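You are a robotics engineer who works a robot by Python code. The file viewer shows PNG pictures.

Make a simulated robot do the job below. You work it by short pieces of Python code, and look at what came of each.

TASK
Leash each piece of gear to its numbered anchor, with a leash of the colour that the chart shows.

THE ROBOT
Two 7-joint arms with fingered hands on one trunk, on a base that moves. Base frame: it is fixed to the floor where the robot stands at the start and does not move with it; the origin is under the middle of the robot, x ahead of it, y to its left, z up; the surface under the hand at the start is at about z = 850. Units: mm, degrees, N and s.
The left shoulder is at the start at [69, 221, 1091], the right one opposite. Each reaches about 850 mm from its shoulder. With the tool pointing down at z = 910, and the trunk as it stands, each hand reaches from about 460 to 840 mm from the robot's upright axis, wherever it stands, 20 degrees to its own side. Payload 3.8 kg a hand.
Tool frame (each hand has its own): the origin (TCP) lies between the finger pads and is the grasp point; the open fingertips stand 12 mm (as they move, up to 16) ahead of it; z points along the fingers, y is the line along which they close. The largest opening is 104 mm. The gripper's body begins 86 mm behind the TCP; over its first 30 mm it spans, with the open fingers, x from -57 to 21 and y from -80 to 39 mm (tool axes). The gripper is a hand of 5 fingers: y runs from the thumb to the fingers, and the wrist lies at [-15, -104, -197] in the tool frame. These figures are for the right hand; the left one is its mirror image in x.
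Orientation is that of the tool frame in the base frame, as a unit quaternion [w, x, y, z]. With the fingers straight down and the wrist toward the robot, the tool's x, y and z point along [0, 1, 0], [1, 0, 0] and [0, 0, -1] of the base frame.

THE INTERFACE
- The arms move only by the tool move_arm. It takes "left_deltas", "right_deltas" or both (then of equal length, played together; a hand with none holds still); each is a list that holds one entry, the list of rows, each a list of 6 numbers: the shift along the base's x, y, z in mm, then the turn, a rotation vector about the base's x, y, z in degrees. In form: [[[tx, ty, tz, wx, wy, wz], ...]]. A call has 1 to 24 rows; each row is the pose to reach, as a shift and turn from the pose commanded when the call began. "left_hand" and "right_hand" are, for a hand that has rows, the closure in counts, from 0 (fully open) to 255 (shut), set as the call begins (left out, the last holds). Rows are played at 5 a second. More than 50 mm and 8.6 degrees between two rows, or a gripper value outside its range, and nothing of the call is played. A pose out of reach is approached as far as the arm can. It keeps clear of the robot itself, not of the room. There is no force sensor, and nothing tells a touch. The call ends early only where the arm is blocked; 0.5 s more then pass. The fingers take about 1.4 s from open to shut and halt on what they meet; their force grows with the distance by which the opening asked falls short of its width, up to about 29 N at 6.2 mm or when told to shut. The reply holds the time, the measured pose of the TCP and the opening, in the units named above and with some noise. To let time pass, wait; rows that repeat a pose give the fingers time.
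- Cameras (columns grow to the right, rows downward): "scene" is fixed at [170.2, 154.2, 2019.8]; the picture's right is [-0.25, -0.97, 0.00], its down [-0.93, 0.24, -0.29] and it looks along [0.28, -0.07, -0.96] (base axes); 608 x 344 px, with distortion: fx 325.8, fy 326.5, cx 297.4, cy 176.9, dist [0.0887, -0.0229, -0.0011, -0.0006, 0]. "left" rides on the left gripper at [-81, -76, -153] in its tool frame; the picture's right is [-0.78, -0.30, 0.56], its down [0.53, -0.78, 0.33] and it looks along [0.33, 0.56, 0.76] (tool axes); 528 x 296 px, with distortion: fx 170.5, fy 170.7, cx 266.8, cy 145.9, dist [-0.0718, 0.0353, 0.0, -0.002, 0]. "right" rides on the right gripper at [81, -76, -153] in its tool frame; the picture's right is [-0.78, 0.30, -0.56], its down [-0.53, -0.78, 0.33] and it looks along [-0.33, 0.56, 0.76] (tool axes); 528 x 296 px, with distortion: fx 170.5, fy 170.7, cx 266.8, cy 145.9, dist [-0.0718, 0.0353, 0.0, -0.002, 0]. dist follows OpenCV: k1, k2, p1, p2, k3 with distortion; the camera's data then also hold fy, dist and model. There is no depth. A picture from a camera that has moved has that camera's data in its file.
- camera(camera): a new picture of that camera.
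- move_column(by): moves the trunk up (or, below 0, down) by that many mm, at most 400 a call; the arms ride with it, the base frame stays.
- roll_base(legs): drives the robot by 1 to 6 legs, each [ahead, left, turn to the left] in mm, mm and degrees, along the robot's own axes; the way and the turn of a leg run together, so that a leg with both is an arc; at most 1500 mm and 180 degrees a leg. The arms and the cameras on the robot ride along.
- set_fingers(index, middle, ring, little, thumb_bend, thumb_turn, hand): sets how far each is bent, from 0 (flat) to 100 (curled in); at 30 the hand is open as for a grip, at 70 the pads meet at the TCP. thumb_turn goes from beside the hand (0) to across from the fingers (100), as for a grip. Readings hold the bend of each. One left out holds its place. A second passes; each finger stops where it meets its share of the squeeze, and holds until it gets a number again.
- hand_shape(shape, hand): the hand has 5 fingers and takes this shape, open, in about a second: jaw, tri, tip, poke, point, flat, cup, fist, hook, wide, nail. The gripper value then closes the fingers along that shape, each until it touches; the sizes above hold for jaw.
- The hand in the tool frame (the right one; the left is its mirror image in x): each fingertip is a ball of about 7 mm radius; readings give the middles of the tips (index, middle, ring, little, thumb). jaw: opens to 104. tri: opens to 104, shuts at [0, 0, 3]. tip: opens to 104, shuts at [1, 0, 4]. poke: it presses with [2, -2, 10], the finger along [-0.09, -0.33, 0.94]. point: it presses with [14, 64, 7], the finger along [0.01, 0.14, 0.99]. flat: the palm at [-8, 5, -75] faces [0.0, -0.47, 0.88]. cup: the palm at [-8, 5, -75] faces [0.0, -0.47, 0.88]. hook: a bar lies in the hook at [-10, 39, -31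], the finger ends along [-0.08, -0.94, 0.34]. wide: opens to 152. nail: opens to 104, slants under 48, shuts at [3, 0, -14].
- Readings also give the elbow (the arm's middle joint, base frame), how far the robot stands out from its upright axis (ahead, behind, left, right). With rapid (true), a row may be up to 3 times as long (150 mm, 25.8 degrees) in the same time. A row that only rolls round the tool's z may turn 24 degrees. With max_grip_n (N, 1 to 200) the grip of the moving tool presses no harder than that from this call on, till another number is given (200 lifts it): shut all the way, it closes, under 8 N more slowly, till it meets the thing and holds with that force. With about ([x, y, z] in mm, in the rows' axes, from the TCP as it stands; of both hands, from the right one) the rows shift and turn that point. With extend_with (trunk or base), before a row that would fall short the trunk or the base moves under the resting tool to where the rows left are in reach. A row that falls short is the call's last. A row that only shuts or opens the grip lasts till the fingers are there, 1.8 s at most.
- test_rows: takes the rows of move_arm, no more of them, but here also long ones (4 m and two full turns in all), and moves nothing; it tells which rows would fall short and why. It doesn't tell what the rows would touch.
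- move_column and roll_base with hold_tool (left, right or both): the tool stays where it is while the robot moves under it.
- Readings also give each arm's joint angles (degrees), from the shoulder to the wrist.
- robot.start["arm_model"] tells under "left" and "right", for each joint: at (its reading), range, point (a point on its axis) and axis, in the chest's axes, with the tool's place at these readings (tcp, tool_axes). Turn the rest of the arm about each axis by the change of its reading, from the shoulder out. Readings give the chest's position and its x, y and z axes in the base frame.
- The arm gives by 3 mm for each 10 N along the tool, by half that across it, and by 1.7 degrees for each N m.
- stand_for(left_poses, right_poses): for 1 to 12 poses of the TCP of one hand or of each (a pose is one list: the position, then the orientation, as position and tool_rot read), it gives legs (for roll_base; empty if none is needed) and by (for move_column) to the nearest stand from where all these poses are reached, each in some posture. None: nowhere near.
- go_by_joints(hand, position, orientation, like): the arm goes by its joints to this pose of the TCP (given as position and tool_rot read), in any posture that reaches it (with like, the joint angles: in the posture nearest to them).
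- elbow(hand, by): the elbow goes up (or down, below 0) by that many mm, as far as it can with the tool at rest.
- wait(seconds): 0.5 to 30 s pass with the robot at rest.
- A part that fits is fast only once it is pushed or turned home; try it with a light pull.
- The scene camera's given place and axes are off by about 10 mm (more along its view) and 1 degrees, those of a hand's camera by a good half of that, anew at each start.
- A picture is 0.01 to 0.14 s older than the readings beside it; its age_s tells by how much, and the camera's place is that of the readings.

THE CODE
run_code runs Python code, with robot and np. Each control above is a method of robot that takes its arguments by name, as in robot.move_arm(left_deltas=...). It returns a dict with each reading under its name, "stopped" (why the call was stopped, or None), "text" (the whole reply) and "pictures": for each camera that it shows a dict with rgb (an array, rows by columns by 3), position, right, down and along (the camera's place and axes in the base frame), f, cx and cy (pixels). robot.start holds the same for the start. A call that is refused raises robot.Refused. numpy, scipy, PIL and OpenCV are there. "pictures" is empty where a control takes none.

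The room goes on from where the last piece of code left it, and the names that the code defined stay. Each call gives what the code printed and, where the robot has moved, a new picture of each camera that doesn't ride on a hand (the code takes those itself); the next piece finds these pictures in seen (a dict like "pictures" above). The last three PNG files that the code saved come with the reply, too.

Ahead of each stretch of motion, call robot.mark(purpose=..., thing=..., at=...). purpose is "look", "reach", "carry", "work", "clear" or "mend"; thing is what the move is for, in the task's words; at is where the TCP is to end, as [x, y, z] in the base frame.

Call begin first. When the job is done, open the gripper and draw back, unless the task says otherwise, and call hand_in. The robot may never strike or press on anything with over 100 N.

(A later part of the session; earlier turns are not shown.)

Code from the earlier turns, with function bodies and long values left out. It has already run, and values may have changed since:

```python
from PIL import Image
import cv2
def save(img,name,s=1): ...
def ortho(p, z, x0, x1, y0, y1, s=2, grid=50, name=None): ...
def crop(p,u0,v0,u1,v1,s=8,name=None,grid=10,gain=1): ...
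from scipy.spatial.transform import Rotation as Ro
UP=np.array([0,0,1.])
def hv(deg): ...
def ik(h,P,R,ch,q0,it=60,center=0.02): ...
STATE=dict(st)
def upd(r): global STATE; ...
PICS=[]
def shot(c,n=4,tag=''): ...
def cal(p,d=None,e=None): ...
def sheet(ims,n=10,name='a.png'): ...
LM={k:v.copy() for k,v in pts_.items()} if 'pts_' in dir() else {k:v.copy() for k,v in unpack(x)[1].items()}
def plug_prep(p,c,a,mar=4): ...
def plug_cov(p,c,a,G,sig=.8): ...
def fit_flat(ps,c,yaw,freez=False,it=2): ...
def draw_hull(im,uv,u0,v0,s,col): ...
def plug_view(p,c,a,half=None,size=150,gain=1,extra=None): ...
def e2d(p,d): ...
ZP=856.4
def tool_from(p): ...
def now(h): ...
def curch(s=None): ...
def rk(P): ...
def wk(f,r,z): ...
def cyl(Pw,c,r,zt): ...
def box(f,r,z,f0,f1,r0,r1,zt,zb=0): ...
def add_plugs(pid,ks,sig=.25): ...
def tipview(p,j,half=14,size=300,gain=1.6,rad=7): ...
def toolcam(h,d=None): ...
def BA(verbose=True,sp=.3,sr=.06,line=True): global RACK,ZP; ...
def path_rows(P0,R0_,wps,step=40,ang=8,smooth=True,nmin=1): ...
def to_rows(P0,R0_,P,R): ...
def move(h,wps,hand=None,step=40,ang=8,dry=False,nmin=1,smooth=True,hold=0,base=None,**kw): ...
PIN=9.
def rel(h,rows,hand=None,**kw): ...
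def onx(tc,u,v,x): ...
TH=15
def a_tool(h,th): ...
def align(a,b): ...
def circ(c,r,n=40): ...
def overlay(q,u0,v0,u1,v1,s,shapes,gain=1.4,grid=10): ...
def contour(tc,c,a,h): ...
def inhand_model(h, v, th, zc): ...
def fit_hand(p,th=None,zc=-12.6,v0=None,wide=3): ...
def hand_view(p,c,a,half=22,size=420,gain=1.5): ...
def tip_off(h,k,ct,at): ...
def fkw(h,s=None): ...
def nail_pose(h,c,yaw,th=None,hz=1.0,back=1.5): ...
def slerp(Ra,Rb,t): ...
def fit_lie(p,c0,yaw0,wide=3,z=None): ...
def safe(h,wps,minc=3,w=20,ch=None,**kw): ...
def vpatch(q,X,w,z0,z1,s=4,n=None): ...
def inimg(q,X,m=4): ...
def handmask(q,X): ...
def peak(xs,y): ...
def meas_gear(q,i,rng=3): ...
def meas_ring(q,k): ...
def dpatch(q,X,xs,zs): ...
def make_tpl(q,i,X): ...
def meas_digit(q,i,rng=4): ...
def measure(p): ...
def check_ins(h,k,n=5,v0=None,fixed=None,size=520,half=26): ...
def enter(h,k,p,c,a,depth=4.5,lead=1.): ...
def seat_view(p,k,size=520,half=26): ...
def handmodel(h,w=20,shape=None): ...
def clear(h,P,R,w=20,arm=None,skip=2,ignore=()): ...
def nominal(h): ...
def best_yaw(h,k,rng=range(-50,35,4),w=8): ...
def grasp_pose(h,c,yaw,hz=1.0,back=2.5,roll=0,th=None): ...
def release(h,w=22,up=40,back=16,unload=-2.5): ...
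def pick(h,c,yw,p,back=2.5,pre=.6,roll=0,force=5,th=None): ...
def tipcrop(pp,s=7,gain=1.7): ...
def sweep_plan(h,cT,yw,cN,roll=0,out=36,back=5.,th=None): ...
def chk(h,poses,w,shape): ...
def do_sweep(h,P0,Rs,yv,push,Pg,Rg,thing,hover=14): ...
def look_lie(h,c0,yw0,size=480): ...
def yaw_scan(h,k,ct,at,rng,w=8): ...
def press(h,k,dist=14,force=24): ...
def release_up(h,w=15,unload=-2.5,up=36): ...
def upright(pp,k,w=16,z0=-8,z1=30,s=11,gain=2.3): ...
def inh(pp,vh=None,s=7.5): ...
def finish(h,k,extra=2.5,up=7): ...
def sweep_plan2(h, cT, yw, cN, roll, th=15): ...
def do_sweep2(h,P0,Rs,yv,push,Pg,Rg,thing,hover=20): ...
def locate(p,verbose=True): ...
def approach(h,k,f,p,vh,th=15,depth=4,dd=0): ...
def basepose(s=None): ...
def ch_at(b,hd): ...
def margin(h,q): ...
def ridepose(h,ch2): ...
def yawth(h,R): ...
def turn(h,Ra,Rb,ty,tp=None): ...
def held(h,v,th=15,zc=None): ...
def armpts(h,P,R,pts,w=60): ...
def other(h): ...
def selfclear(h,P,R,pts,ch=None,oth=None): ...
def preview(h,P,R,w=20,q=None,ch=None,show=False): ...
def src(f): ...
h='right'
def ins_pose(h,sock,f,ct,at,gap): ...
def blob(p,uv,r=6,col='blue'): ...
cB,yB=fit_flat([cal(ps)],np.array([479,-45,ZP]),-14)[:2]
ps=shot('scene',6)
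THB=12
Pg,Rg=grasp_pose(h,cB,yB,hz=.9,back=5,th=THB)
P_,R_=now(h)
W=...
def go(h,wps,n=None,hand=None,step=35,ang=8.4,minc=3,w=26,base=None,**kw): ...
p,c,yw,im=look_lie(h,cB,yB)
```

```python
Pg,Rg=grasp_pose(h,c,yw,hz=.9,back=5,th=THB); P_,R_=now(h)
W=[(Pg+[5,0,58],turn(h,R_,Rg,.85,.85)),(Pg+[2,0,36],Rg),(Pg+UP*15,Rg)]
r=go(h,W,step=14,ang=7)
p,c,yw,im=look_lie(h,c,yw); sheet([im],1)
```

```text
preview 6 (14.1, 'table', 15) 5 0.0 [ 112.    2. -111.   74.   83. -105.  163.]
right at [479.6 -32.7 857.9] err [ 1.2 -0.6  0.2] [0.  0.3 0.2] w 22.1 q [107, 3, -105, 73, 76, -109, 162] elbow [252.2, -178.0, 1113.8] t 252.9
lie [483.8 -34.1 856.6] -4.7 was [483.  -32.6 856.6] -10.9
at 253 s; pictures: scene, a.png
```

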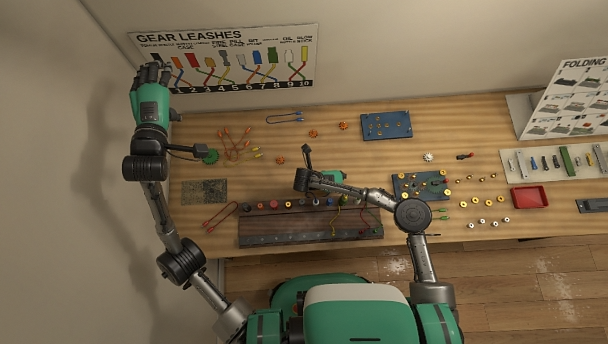

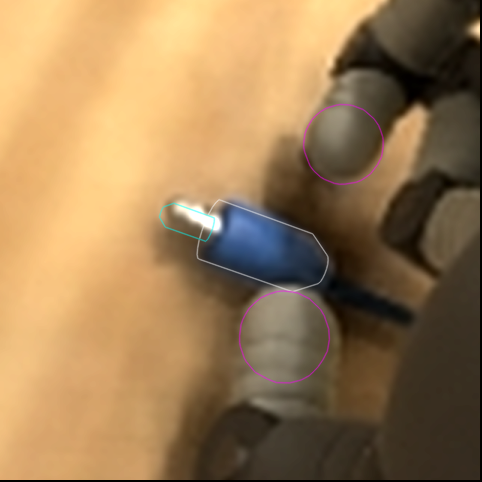

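```python
c=c+[0,-.7,0]
p0,pA=pick(h,c,-10,p,back=5.3,th=THB)
print(STATE['right_grip_width'])
robot.mark(purpose='carry',thing='free plug of the blue leash',at=[float(c[0]),float(c[1]),890.])
r=rel(h,[[0,0,6],[0,0,14],[0,0,22],[1,0,32],[2,0,45]],max_grip_n=7)
p=shot(h,5); c_,a_,vh=fit_hand(p,th=THB,v0=[8.5,-1.5,0]); print(vh,TH)
sheet([plug_view(toolcam(h)|{'rgb':x['rgb']},c_,a_,half=26,size=400,gain=1.5) for x in (p0,pA,p)],3)
```

```text
right at [478.7 -34.6 844.6] err [-0.3 -0.2  1.9] [-0.1 -0.2 -0.2] w 22.7 q [106, 4, -105, 74, 75, -108, 163] t 253.9
["right joints allow a turn about the tool's z of: [10.0, -140.0]"]
right at [478.7 -34.7 844.5] moved [ 0.  -0.1 -0.1] [ 0.  0. -0.] w 10.4 tips [3.2, 10.0, -12.5] [3.2, -14.1, -14.7] t 254.7
10.4
right at [480.3 -34.9 887.3] moved [ 1.6 -0.2 42.8] [-0.   0.2  0. ] w 6.4 tips [3.0, 9.6, -13.1] [3.1, -12.9, -14.8] t 256.1
[ 7.574 -1.737 -7.636] 15
at 256 s; pictures: scene, a.png
```

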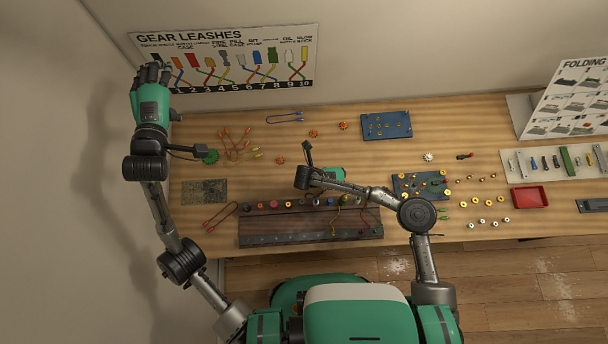

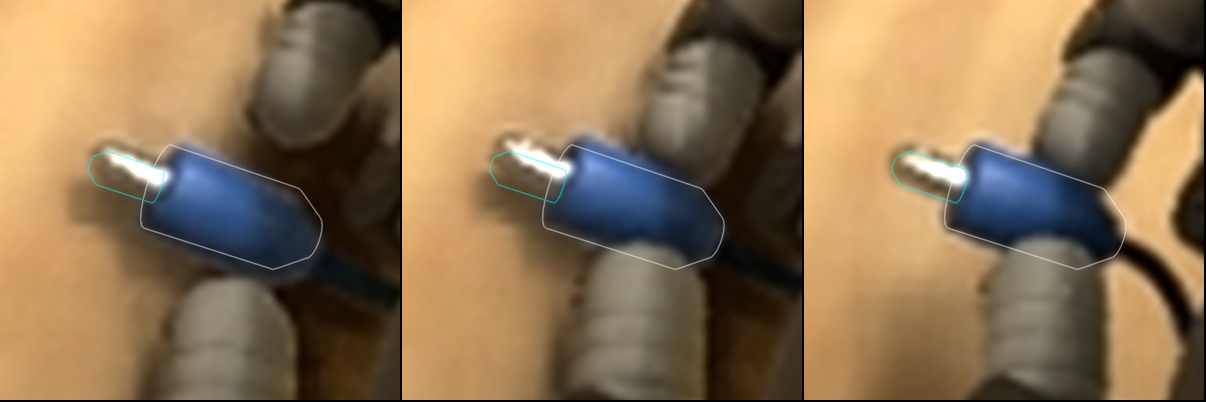

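```python
ct,at=held(h,[vh[0],vh[1],-4],THB); print(ct,at)
for x in yaw_scan(h,'A8',ct,at,range(-24,-3,2),w=6.5): print(x)
F=-13
Ph,Rh=ins_pose(h,LM['A8'],F,ct,at,PIN+36); P_,R_=now(h); print(Ph,yawth(h,Rh))
Pm=np.array([480,6,1012.])
W=[(P_+[6,3,35],turn(h,R_,Rh,.08,.02)),(np.array([492,-15,965.]),turn(h,R_,Rh,.35,.1)),(np.array([490,-2,1000.]),turn(h,R_,Rh,.65,.3)),(np.array([485,4,1010.]),turn(h,R_,Rh,.88,.6)),(Pm,turn(h,R_,Rh,1,.9))]
P,R=move(h,W,dry=2,step=30,ang=8.4)
b,hd,_=basepose(); ch2=ch_at(b[:2]-hv(hd)[:2]*150,hd)
qq,e,pts=ik(h,*ins_pose(h,LM['A8'],F,ct,at,0),ch2,np.array([90,50,-80,130,10,-45,-10.]),it=100); print(qq.round(),e,pts[3].round())
```

```text
[  7.814  -1.988 -13.075] [ 0.976 -0.07   0.207]
(-24, [(0.3, 'plugA7'), (6.3, 'plugA9')])
(-22, [(1.5, 'plugA7'), (5.6, 'plugA9')])
(-20, [(1.9, 'plugA7'), (4.9, 'plugA9')])
(-18, [(2.0, 'plugA7'), (4.3, 'plugA9')])
(-16, [(2.2, 'plugA7'), (3.8, 'plugA9')])
(-14, [(2.6, 'plugA7'), (3.3, 'plugA9')])
(-12, [(2.9, 'plugA9'), (3.1, 'plugA7')])
(-10, [(2.7, 'plugA9'), (3.8, 'plugA7')])
(-8, [(2.5, 'plugA9'), (4.5, 'plugA7')])
(-6, [(1.6, 'plugA9'), (5.3, 'plugA7')])
(-4, [(0.4, 'plugA9'), (6.3, 'plugA7')])
[284.232 -31.84  940.691] (np.float64(167.1047862201499), np.float64(-78.0283870300819))
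0 [484. -33. 907.] [ 115.    6. -105.   79.   79. -108.  153.] 0.0 [(34.0, 'plugG8', 42), (36.2, 'G8', 37)] [ 247. -191. 1150.]
1 [486. -31. 923.] [ 118.    8. -106.   82.   80. -105.  146.] 0.0 [(44.6, 'G8', 38), (46.4, 'plugG8', 38)] [ 241. -199. 1167.]
2 [488. -28. 932.] [ 121.    9. -107.   85.   79. -102.  139.] 0.0 [(51.3, 'plugG8', 38), (52.8, 'G8', 38)] [ 237. -205. 1177.]
3 [489. -25. 939.] [ 122.   11. -107.   87.   78.  -99.  132.] 0.0 [(57.9, 'plugG8', 38), (61.4, 'G8', 38)] [ 232. -214. 1184.]
4 [490. -22. 947.] [ 123.   13. -106.   90.   76.  -96.  125.] 0.0 [(66.1, 'plugG8', 38), (71.0, 'G8', 38)] [ 228. -223. 1188.]
5 [491. -19. 954.] [ 123.   15. -105.   92.   75.  -93.  117.] 0.0 [(72.6, 'plugG6', 15), (75.4, 'plugG8', 38)] [ 224. -232. 1190.]
6 [491. -16. 961.] [ 123.   17. -103.   93.   73.  -90.  109.] 0.0 [(73.7, 'plugG6', 15), (78.0, 'G7', 15)] [ 221. -242. 1190.]
7 [492. -14. 968.] [ 123.   18. -102.   94.   72.  -88.  101.] 0.0 [(74.6, 'plugG6', 15), (79.1, 'G7', 15)] [ 218. -248. 1190.]
8 [492. -12. 973.] [ 123.   19. -101.   95.   71.  -87.   93.] 0.0 [(75.6, 'plugG6', 15), (79.7, 'G7', 15)] [ 216. -253. 1189.]
9 [491. -10. 978.] [ 123.   20. -100.   96.   69.  -85.   85.] 0.0 [(77.3, 'plugG6', 15), (81.0, 'G7', 15)] [ 215. -257. 1188.]
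10 [491.  -8. 984.] [122.  21. -99.  97.  69. -83.  77.] 0.0 [(80.1, 'plugG6', 15), (83.2, 'G7', 15)] [ 213. -262. 1186.]
11 [491.  -6. 989.] [122.  22. -97.  98.  68. -81.  69.] 0.0 [(83.8, 'plugG6', 15), (86.2, 'G7', 15)] [ 212. -266. 1184.]
12 [490.  -4. 994.] [121.  23. -96.  98.  68. -80.  60.] 0.0 [(86.7, 'plugG8', 15), (88.2, 'plugG6', 15)] [ 210. -271. 1182.]
13 [490.  -2. 999.] [121.  24. -94.  99.  69. -78.  51.] 0.0 [(87.5, 'plugG8', 15), (92.9, 'plugG6', 15)] [ 210. -274. 1179.]
14 [ 489.   -1. 1001.] [120.  25. -94. 101.  66. -76.  45.] 0.0 [(86.3, 'plugG8', 15), (94.5, 'G7', 15)] [ 207. -280. 1176.]
15 [ 488.   -0. 1003.] [120.  26. -94. 104.  63. -74.  40.] 0.0 [(84.8, 'plugG8', 15), (94.7, 'G7', 15)] [ 205. -286. 1173.]
16 [ 487.    1. 1005.] [119.  28. -93. 107.  59. -72.  34.] 0.0 [(84.0, 'plugG8', 15), (95.3, 'G7', 15)] [ 202. -293. 1168.]
17 [ 487.    2. 1007.] [118.  30. -93. 110.  57. -70.  28.] 0.0 [(83.7, 'plugG8', 15), (95.4, 'G8', 15)] [ 198. -301. 1163.]
18 [ 486.    3. 1008.] [117.  32. -92. 113.  54. -67.  22.] 0.0 [(84.2, 'plugG8', 15), (96.1, 'G8', 15)] [ 194. -309. 1157.]
19 [ 485.    4. 1010.] [115.  34. -92. 115.  51. -64.  15.] 0.0 [(83.5, 'plugG8', 17), (96.9, 'G8', 15)] [ 189. -318. 1151.]
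20 [ 484.    5. 1011.] [113.  36. -92. 119.  43. -61.  13.] 0.0 [(79.0, 'plugG8', 18), (95.2, 'G8', 17)] [ 183. -329. 1139.]
21 [ 482.    5. 1011.] [110.  39. -92. 123.  35. -57.  10.] 0.0 [(73.0, 'plugG8', 19), (91.9, 'G8', 18)] [ 175. -341. 1126.]
22 [ 481.    6. 1012.] [107.  42. -92. 126.  27. -53.   8.] 0.0 [(66.0, 'plugG8', 21), (76.3, 'plugA7', 62)] [ 165. -352. 1112.]
23 [ 480.    6. 1012.] [104.  46. -92. 128.  19. -48.   5.] 0.0 [(57.9, 'plugG8', 22), (65.5, 'plugA7', 62)] [ 154. -363. 1097.]
24 rows (((34.0, 'plugG8', 42), 0), np.float64(0.0), array([104.,  46., -92., 128.,  19., -48.,   5.]))
[ 49.  59. -67. 134. -22. -35.   0.] 0.0008874386746738838 [-111. -366.  960.]
at 256 s; pictures: none, as the robot has not moved
```

```python
robot.mark(purpose='carry',thing='blue leash plug to anchor 8',at=Ph.round(0).tolist())
r=go(h,W,step=30,ang=8.4,w=7)
def ride_check(d_ahead,d_left=0,turn_=0,n=6):
    b,hd,_=basepose(); out=[]
    for t in np.linspace(0,1,n+1)[1:]:
        ch2=ch_at(b[:2]+(hv(hd+turn_*t/2)[:2]*d_ahead+hv(hd+turn_*t/2+90)[:2]*d_left)*t,hd+turn_*t)
        o=[]
        for hh in ('right','left'):
            P_,R_,pts=ridepose(hh,ch2); o.append(clear(hh,P_,R_,max(STATE[hh+'_grip_width'],7),pts,skip=0)[0])
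        out.append(o)
    return out
rc=ride_check(-150); print(rc)
assert min(x[0] for o in rc for x in o)>15
r=upd(robot.roll_base(legs=[[-150,0,0]])); print(r['robot x, y, heading'],r['right_position'],r['right_grip_width'])
p=shot(h,5); locate(p); ps=shot('scene',3); print(fit_hand(p,th=THB,v0=vh)[2])
save(p['rgb'],'b.png',2); crop(ps,260,150,400,260,6,name='c.png',gain=1.3);
```

```text
preview 24 (34.0, 'plugG8', 42) 0 0.0 [104.  46. -92. 128.  19. -48.   5.]
right at [ 479.3    5.1 1013.4] err [-0.7 -0.9  1.4] [0.2 0.2 0.1] w 6.7 q [122, 43, -110, 128, 15, -44, 21] elbow [151.7, -352.8, 1163.7] t 261.4
[[(56.4, 'plugG8', 19), (83.5, 'side', 100)], [(54.8, 'plugG8', 17), (83.7, 'side', 100)], [(53.8, 'plugG8', 15), (84.0, 'side', 100)], [(58.8, 'plugG8', 15), (84.2, 'side', 100)], [(71.4, 'plugG8', 15), (84.5, 'side', 100)], [(88.8, 'plugG8', 15), (84.8, 'side', 100)]]
[-214.4, 113.1, -9.8] [336.6, 31.3, 1011.5] 6.0
locate ['G1', 'A3', 'G4', 'A5', 'G6', 'N6', 'A6', 'N7', 'G8', 'A8'] rms 0.37 shift [ 0.1  1.7 -0.6] prior [ 1.4  1.7 -0.7]
[ 8.863 -3.756  3.664]
at 264 s; pictures: scene, b.png, c.png
```

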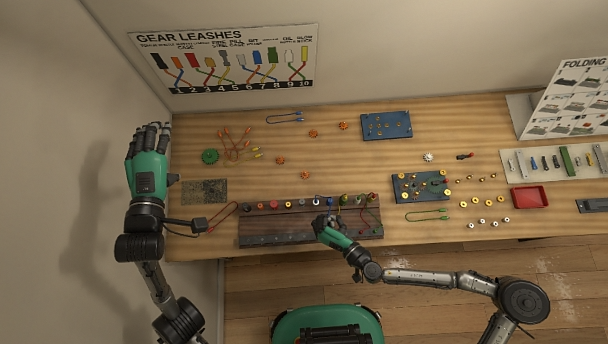

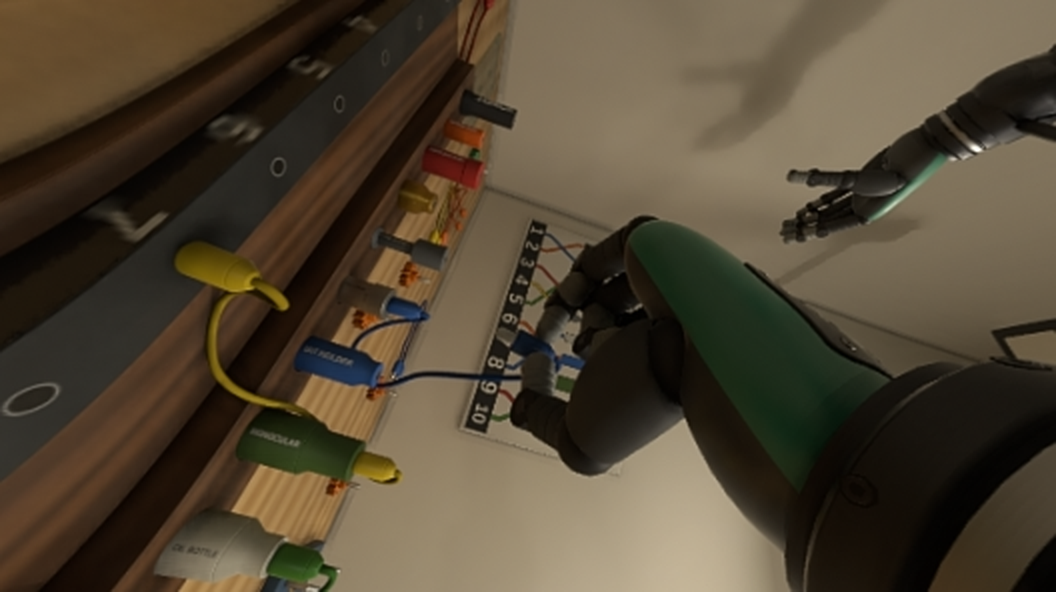

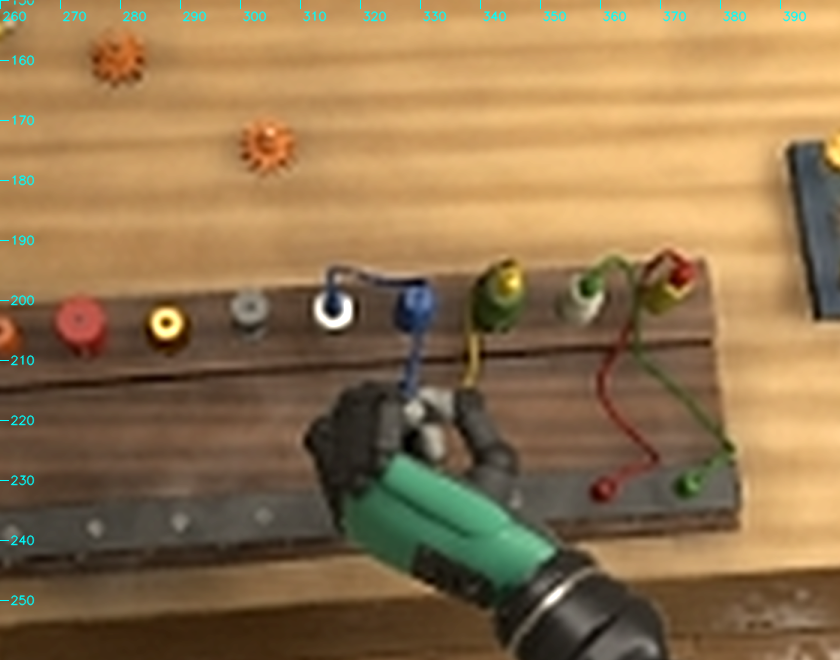

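```python
P_,R_=now(h)
robot.mark(purpose='carry',thing='blue leash cord off the bit holder',at=[335,60,1062])
W=[(P_+[2,12,22],turn(h,R_,Rh,.3,.3)),(np.array([335,60,1062.]),Rh)]
r=go(h,W,step=12,ang=4,w=7)
p=shot(h,5); locate(p); ps=shot('scene',3); print(fit_hand(p,th=THB,v0=vh)[2])
save(p['rgb'],'b.png',2); crop(ps,260,150,400,260,6,name='c.png',gain=1.3);
```

```text
preview 5 (94.9, 'plugG8', 15) 0 0.0 [111.  40. -95. 128.  12. -53.   9.]
right at [ 335.5   61.1 1060.1] err [ 0.5  1.1 -1.9] [-0.  -0.2 -0.1] w 6.0 q [122, 37, -106, 127, 10, -51, 20] elbow [25.7, -307.3, 1169.2] t 265.3
locate ['G1', 'G2', 'G3', 'G4', 'G5', 'A5', 'A6', 'G7', 'G8'] rms 0.48 shift [-1.3  1.4  1.1] prior [-0.3  1.7  0.9]
[ 9.423 -3.834  0.947]
at 266 s; pictures: scene, b.png, c.png
```

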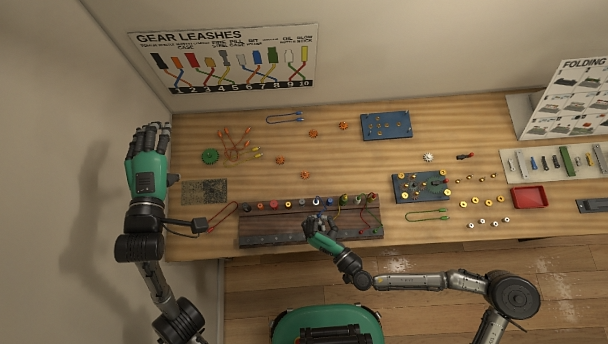

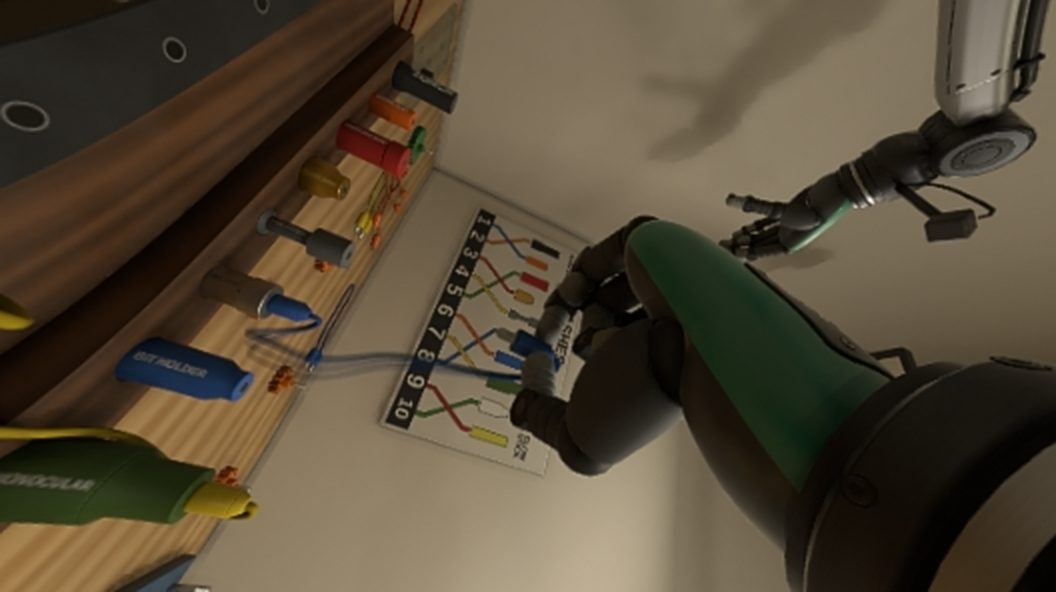

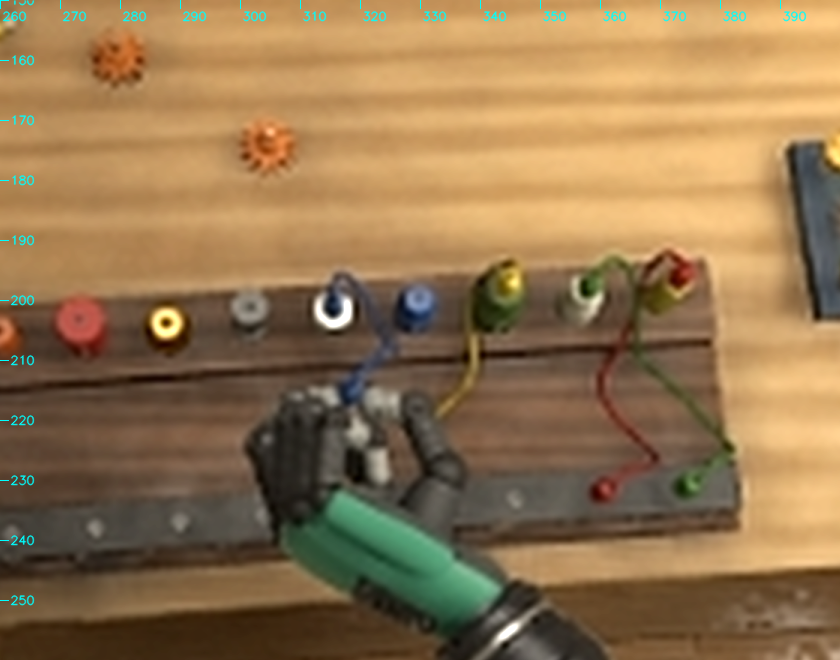

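```python
robot.mark(purpose='carry',thing='blue leash plug to anchor 8',at=Ph.round(0).tolist())
W=[(np.array([305,38,1010.]),Rh),(np.array([288,-12,968.]),Rh),(Ph+[0,3,10],Rh),(Ph,Rh)]
r=go(h,W,step=18,ang=4,w=7)
TH=THB
p,c_,a_,v_,im=check_ins(h,'A8',v0=[8.2,-2.5,0],size=500,half=34)
sheet([im,cv2.resize(p['rgb'],None,fx=1.7,fy=1.7,interpolation=cv2.INTER_CUBIC)],2,'d.png')
```

```text
preview 10 (25.3, 'plugA9', 15) 9 0.0 [ 82.  63. -93. 138. -19. -42.  13.]
right at [282.6 -32.  941.5] err [-1.7 -0.2  0.8] [ 0.3  0.3 -0. ] w 6.0 q [107, 59, -117, 138, -22, -46, 27] elbow [-53.8, -377.1, 1095.7] t 268.8
locate ['G1', 'G2', 'G3', 'G5', 'N5', 'G6', 'N6', 'N7', 'G8', 'N8', 'G9', 'N9', 'G10'] rms 0.32 shift [0.6 0.8 0.9] prior [ 1.3  0.9 -0.5]
A8 fit [ 9.8 -3.8  1.9] tip-sock: depth -0.8 left 1.1 up 35.7 lean depth 2.4 left 5.6
at 269 s; pictures: scene, d.png
```

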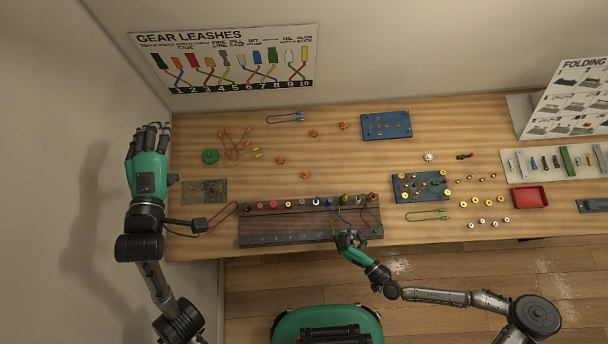

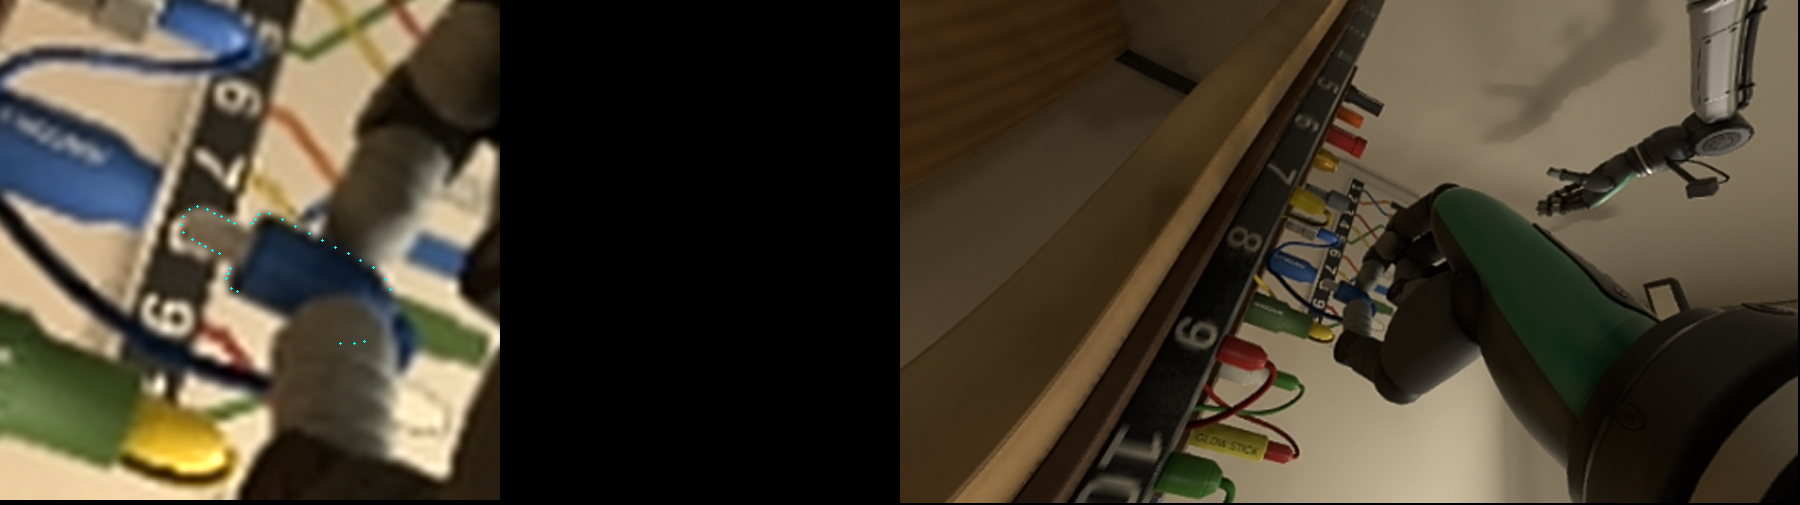

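```python
def approach(h,k,f,p,vh,th=15,depth=4,bias=0.6):
    global TH; TH=th
    P_,R_,q=locate(p,False); ct,at=held(h,vh,th)
    los=(LM[k]-q['position'])*[1,1,0]; los/=np.linalg.norm(los)
    Pi,Ri=ins_pose(h,LM[k]-los*bias,f,ct,at,PIN+4.5)
    r=move(h,[(Pi+UP*13,Ri),(Pi,Ri)],step=11,ang=3,base=(P_,R_))
    p,c_,a_,v_,im=check_ins(h,k,v0=vh,size=418,half=21)
    c0,a0=inhand_model(h,vh,th,-12.6); dev=np.linalg.norm(c0+a0*18-c_-a_*18)
    vh=.35*np.array(vh)+.65*v_; ct,at=held(h,vh,th); P_,R_,q=p['loc']; ct=ct+R_.T@los*bias; d=P_+R_@(ct+at*18)-LM[k]
    print('fit change %.1f'%dev,'held',ct.round(1),'offset',d.round(1))
    if dev>1.6 or np.hypot(*d[:2])>3.2: sheet([im,upright(p,k)]); return p,vh,False
    r=enter(h,k,p,ct,at,depth=depth)
    p2=shot(h,5); locate(p2); print(p2['loc'][0].round(1)); sheet([im,upright(p,k),upright(p2,k)],3)
    return p2,vh,True
vh=v_.copy(); print(held(h,vh,THB))
p,vh,ok=approach(h,'A8',F,p,vh,th=THB); print(ok)
```

```text
(array([ 8.409, -2.335, -9.8  ]), array([0.978, 0.033, 0.208]))
right at [282.7 -30.3 908.3] err [ 1.8  0.2 -2. ] [-0.4  0.  -0.2] w 6.0 q [108, 56, -121, 137, -21, -49, 23] t 270.0
["right joints allow a turn about the tool's z of: [220.0, -210.0]"]
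locate ['N5', 'N6', 'N7', 'N8', 'N9', 'G10'] rms 0.21 shift [-0.3 -0.6  1.6] prior [ 0.4 -0.3  0.5]
A8 fit [ 9.3 -3.9  3.4] tip-sock: depth -2.5 left -0.5 up 4.0 lean depth 0.6 left 1.0
fit change 0.6 held [ 8.  -2.2 -9.3] offset [ 1.5 -0.3  4.5]
right at [280.1 -32.1 902.4] moved [-2.3 -1.9 -6. ] [ 0.1  0.  -0.1] w 5.7 tips [3.8, 9.4, -12.7] [2.1, -12.7, -15.2] t 271.5
locate ['N7', 'N8', 'N9'] rms 0.18 shift [-0.8  2.2  0.3] prior [ 0.4  1.7 -0.8]
[279.4 -29.9 902.7]
True
at 272 s; pictures: scene, a.png
```

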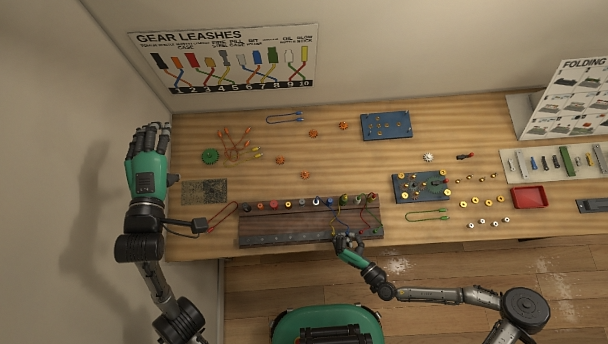

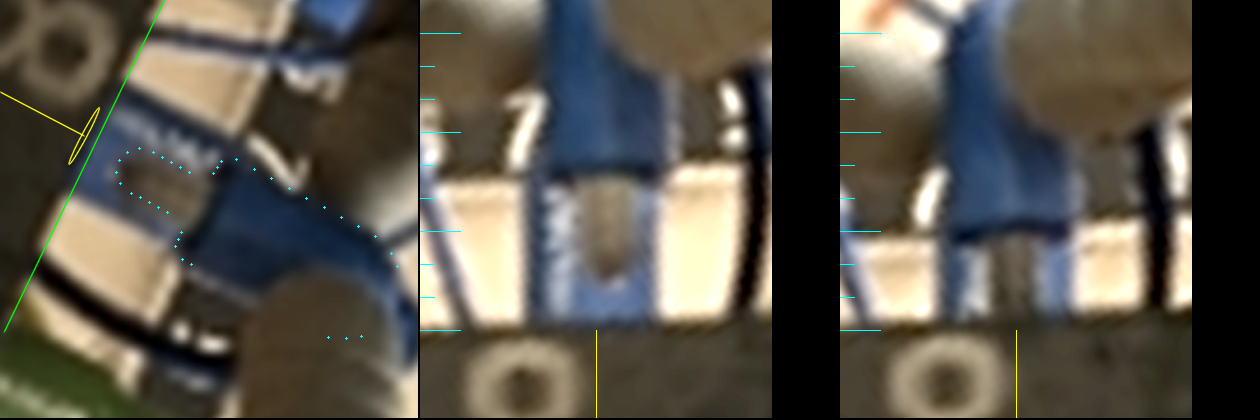

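```python
def tipinfo(h,k,vh,th,n=8):
    global TH; TH=th
    p=shot(h,n); P_,R_,q=locate(p); c_,a_,v_=fit_hand(p,th=th,v0=vh,wide=1.5); ct,at=held(h,v_,th)
    los=(LM[k]-q['position'])*[1,1,0]; los/=np.linalg.norm(los); lat=np.cross(UP,los)
    for nm,Px in (('loc',P_),('cam',tool_from(p)[0]),('read',np.array(STATE[h+'_position'])),('fk',fkw(h)[0])):
        d=Px+R_@(ct+at*18.5)-LM[k]; print(nm,Px.round(1),'depth %.1f left %.1f up %.1f'%(d@los,d@lat,d[2]))
    print('fit',v_.round(1),'held',ct.round(1),'tips',STATE[h+'_fingertips'][0],STATE[h+'_fingertips'][4],'los',los.round(2),'cam',q['position'].round())
    return p,v_,los,lat
p1=PICS[-2]
p,v_,los,lat=tipinfo(h,'A8',vh,THB)
print([ (x['id'],x['cam']) for x in PICS[-5:]])
sheet([inh(x) for x in PICS[-5:] if x['cam']==h]+[upright(p,'A8',w=20,z0=-14,z1=22,s=12)],5)
save(p['rgb'],'b.png',2)
```

```text
locate ['N7', 'N8', 'N9'] rms 0.18 shift [-0.8  2.2  0.3] prior [ 0.4  1.7 -0.8]
loc [279.4 -29.9 902.7] depth -1.8 left 0.2 up -1.7
cam [280.1 -32.1 902.4] depth -1.5 left -2.1 up -2.0
read [280.8 -29.2 900.3] depth -0.2 left 0.6 up -4.1
fk [280.8 -29.9 902. ] depth -0.4 left -0.1 up -2.4
fit [ 7.9 -3.7  0. ] held [ 6.5 -2.2 -9.8] tips [3.8, 9.4, -12.7] [2.1, -12.7, -15.2] los [0.98 0.21 0.  ] cam [104. -66. 861.]
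[(141, 'scene'), (142, 'right'), (143, 'right'), (144, 'right'), (145, 'right')]
at 272 s; pictures: b.png
```

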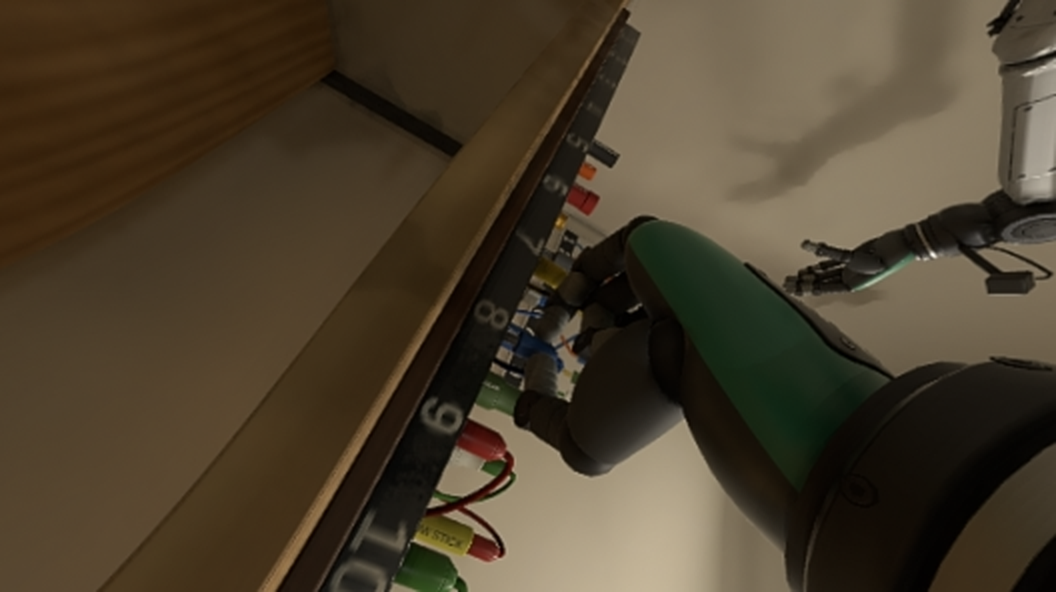

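```python
def sheet(ims,n=10,name='a.png'):
    rows=[[]]
    for i in ims:
        if len(rows[-1])>=n or sum(x.shape[1]+2 for x in rows[-1])+i.shape[1]>1900: rows.append([])
        rows[-1].append(i)
    rows=[r for r in rows if r]
    W=max(sum(x.shape[1]+2 for x in r) for r in rows); H=sum(max(x.shape[0] for x in r)+2 for r in rows); out=np.zeros((H,W,3),np.uint8); y=0
    for r in rows:
        x=0
        for i in r: out[y:y+i.shape[0],x:x+i.shape[1]]=i; x+=i.shape[1]+2
        y+=max(i.shape[0] for i in r)+2
    Image.fromarray(out).save(name)
sheet([inh(PICS[i]) for i in (135,136,138,140,142,143,145) if PICS[i]['cam']==h]+[upright(p,'A8',w=16,z0=-14,z1=22,s=12)],10)
```

```text
at 272 s; pictures: a.png
```

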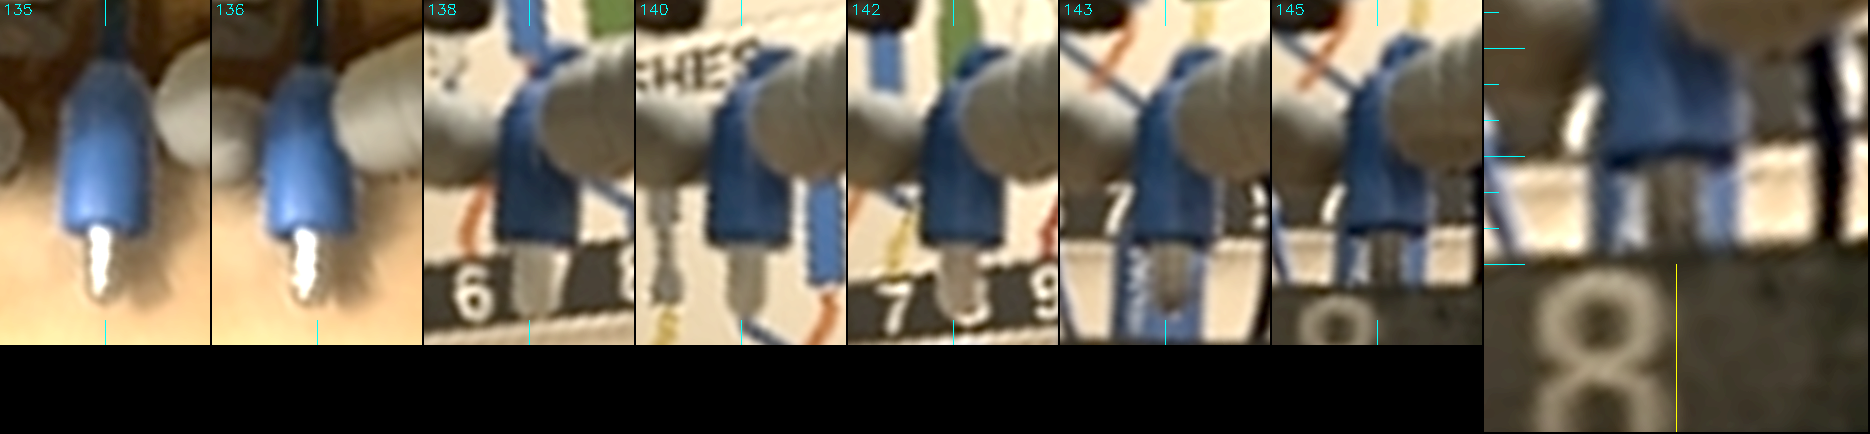

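```python
robot.mark(purpose='work',thing='leash plug into anchor 8',at=[282,-30,893])
r=rel(h,[UP*2.4+los*.2,UP*2.4+los*1.0,UP*1.6+los*1.6,UP*.6+los*2.1,los*2.2-UP*.8])
p,v_,los,lat=tipinfo(h,'A8',v_,THB)
sheet([inh(PICS[145]),inh(p),upright(p,'A8')],10)
```

```text
right at [282.  -29.8 900.1] moved [ 1.9  2.3 -2.3] [-0.1 -0.   0. ] w 5.8 tips [3.6, 9.4, -14.3] [2.1, -12.7, -15.2] t 273.1
locate ['G3', 'N5', 'N6', 'N7', 'N8', 'N9', 'G10'] rms 0.25 shift [-0.7  0.7  1.3] prior [-0.2  0.3 -0.1]
loc [281.3 -29.2 901.4] depth 0.5 left 0.4 up -1.8
cam [282.  -29.8 900.1] depth 1.0 left -0.4 up -3.1
read [281.3 -29.1 899.7] depth 0.5 left 0.5 up -3.5
fk [282.  -29.5 900.2] depth 1.0 left -0.1 up -3.0
fit [ 6.8 -3.7 -0.1] held [ 5.3 -2.2 -9.8] tips [3.6, 9.4, -14.3] [2.1, -12.7, -15.2] los [0.98 0.21 0.  ] cam [106. -66. 860.]
at 273 s; pictures: scene, a.png
```

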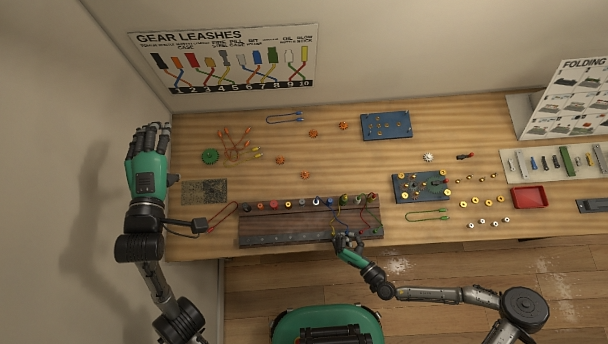

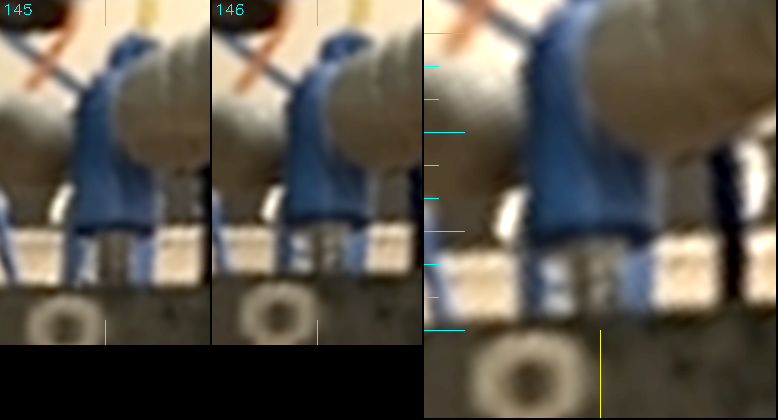

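```python
ims=[]
for x in PICS:
    if 'loc' in x and x['cam']=='right':
        P_=x['loc'][0]
        for k in ('A7','A8','A9','A10'):
            if np.hypot(*(P_-LM[k])[:2])<22 and 896<P_[2]<906 and x['state']['right_grip_width']<9:
                im=upright(x,k,w=9,z0=-10,z1=24,s=11); cv2.putText(im,'%d %s %.1f'%(x['id'],k,P_[2]),(2,14),0,.5,(0,255,255),1); ims.append(im)
sheet(ims,9)
```

```text
at 273 s; pictures: a.png
```

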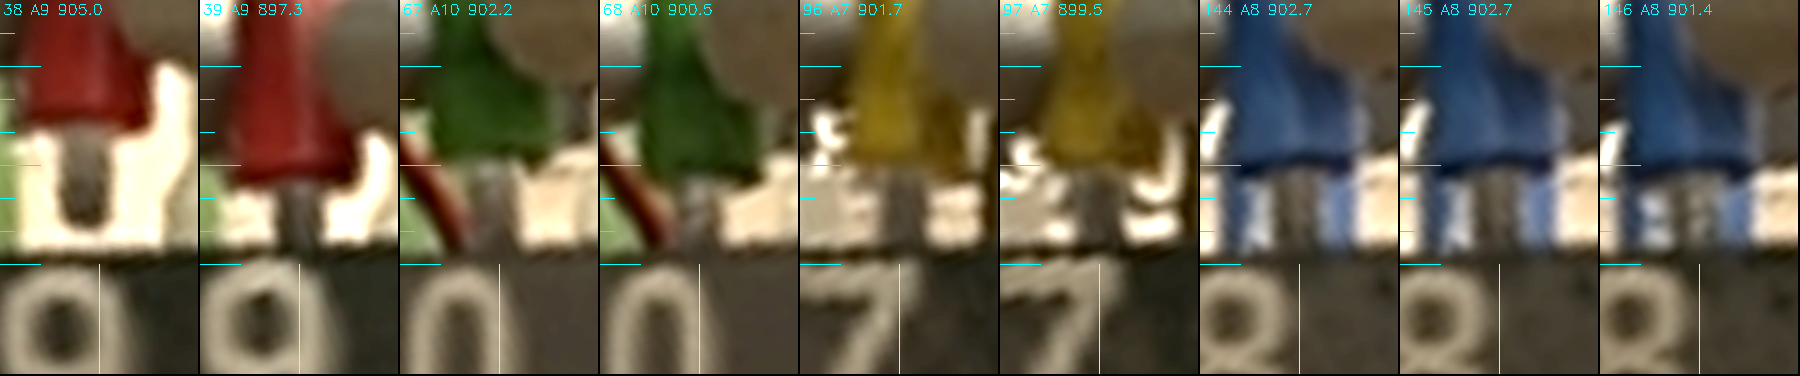

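```python
r=rel(h,[[0,0,0],-lat*.3-UP*1.5,-lat*.3-UP*3.2,-lat*.3-UP*5],max_grip_n=24)
p,v_,los,lat=tipinfo(h,'A8',v_,THB)
sheet([inh(PICS[146]),inh(p),upright(p,'A8')],10)
```

```text
right at [281.6 -30.9 897.9] moved [-0.4 -1.1 -2.2] [-0.  -0.2 -0. ] w 4.5 tips [4.0, 7.3, -12.0] [2.4, -12.2, -15.4] t 274.2
locate ['G1', 'G3', 'N5', 'N6', 'N7', 'N8', 'N9', 'G10'] rms 0.23 shift [0.  1.1 0.9] prior [ 0.1  1.  -0. ]
loc [281.7 -29.7 898.5] depth 0.0 left 0.3 up -4.3
cam [281.7 -30.8 897.6] depth -0.2 left -0.8 up -5.2
read [282.7 -29.6 897.3] depth 1.0 left 0.2 up -5.5
fk [281.1 -29.1 897.9] depth -0.4 left 1.1 up -5.0
fit [ 6.  -3.  -0.2] held [  5.1  -2.1 -10.8] tips [4.0, 7.3, -12.0] [2.4, -12.2, -15.4] los [0.98 0.22 0.  ] cam [106. -67. 856.]
at 274 s; pictures: scene, a.png
```

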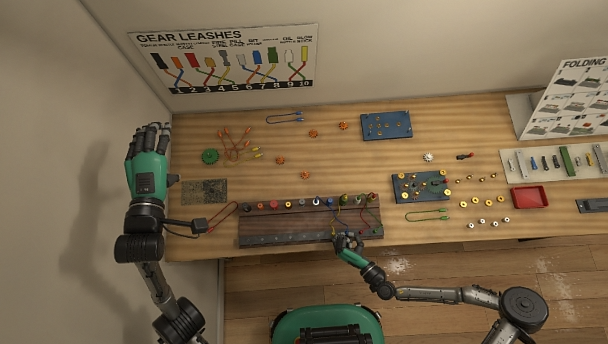

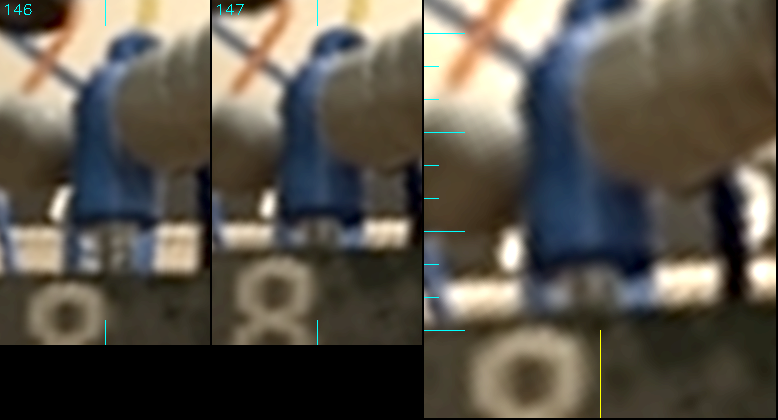

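```python
r=rel(h,[[0,0,-2.8],[0,0,-5.6],[0,0,-8],[0,0,-10.5],[0,0,-10.5]])
p=shot(h,5); print(locate(p)[0].round(1))
sheet([upright(p,'A8'),seat_view(p,'A8',418)])
```

```text
right at [282.7 -31.  892.5] moved [ 1.  -0.2 -5.1] [-0.1 -0.3  0. ] w 4.4 tips [4.0, 7.3, -12.0] [-1.4, -10.9, -15.2] t 275.5
locate ['G1', 'G3', 'N5', 'N6', 'N7', 'N8', 'N9', 'G10'] rms 0.24 shift [-0.8  1.4  0.6] prior [-0.7  1.2 -1. ]
[281.9 -29.7 893.1]
at 276 s; pictures: scene, a.png
```

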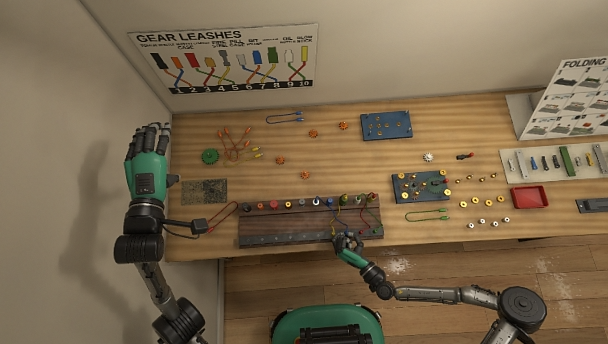

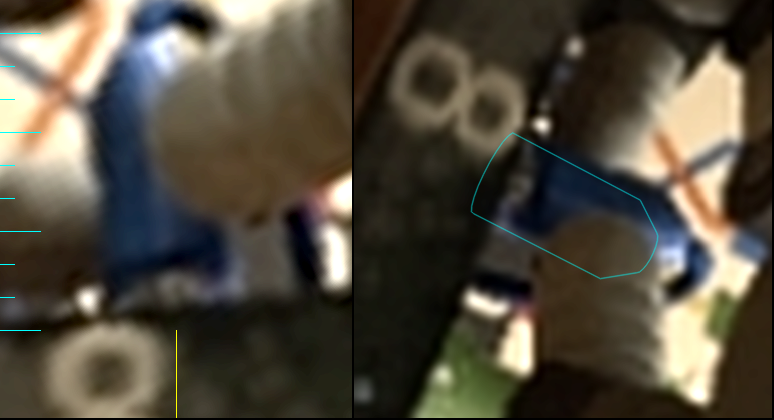

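```python
p=shot(h,10); locate(p); ps=shot('scene',10)
sheet([upright(p,'A8',w=26,z0=-6,z1=34,s=18,gain=3.2),crop(ps,325,215,375,255,16,gain=1.8)])
print(STATE['right_bend'],STATE['right_fingertips'])
pl=shot('left',4); save(pl['rgb'],'b.png',2)
```

```text
locate ['G1', 'G3', 'N5', 'N6', 'N7', 'N8', 'N9', 'G10'] rms 0.23 shift [-0.8  1.4  0.6] prior [-0.7  1.2 -1. ]
[75.0, 100.0, 100.0, 100.0, 50.0, 100.0] [[4.0, 7.3, -12.0], [-8.1, -1.9, -58.6], [-25.3, -4.8, -65.4], [-37.0, -6.0, -70.2], [-1.4, -10.9, -15.2]]
at 276 s; pictures: a.png, b.png
```

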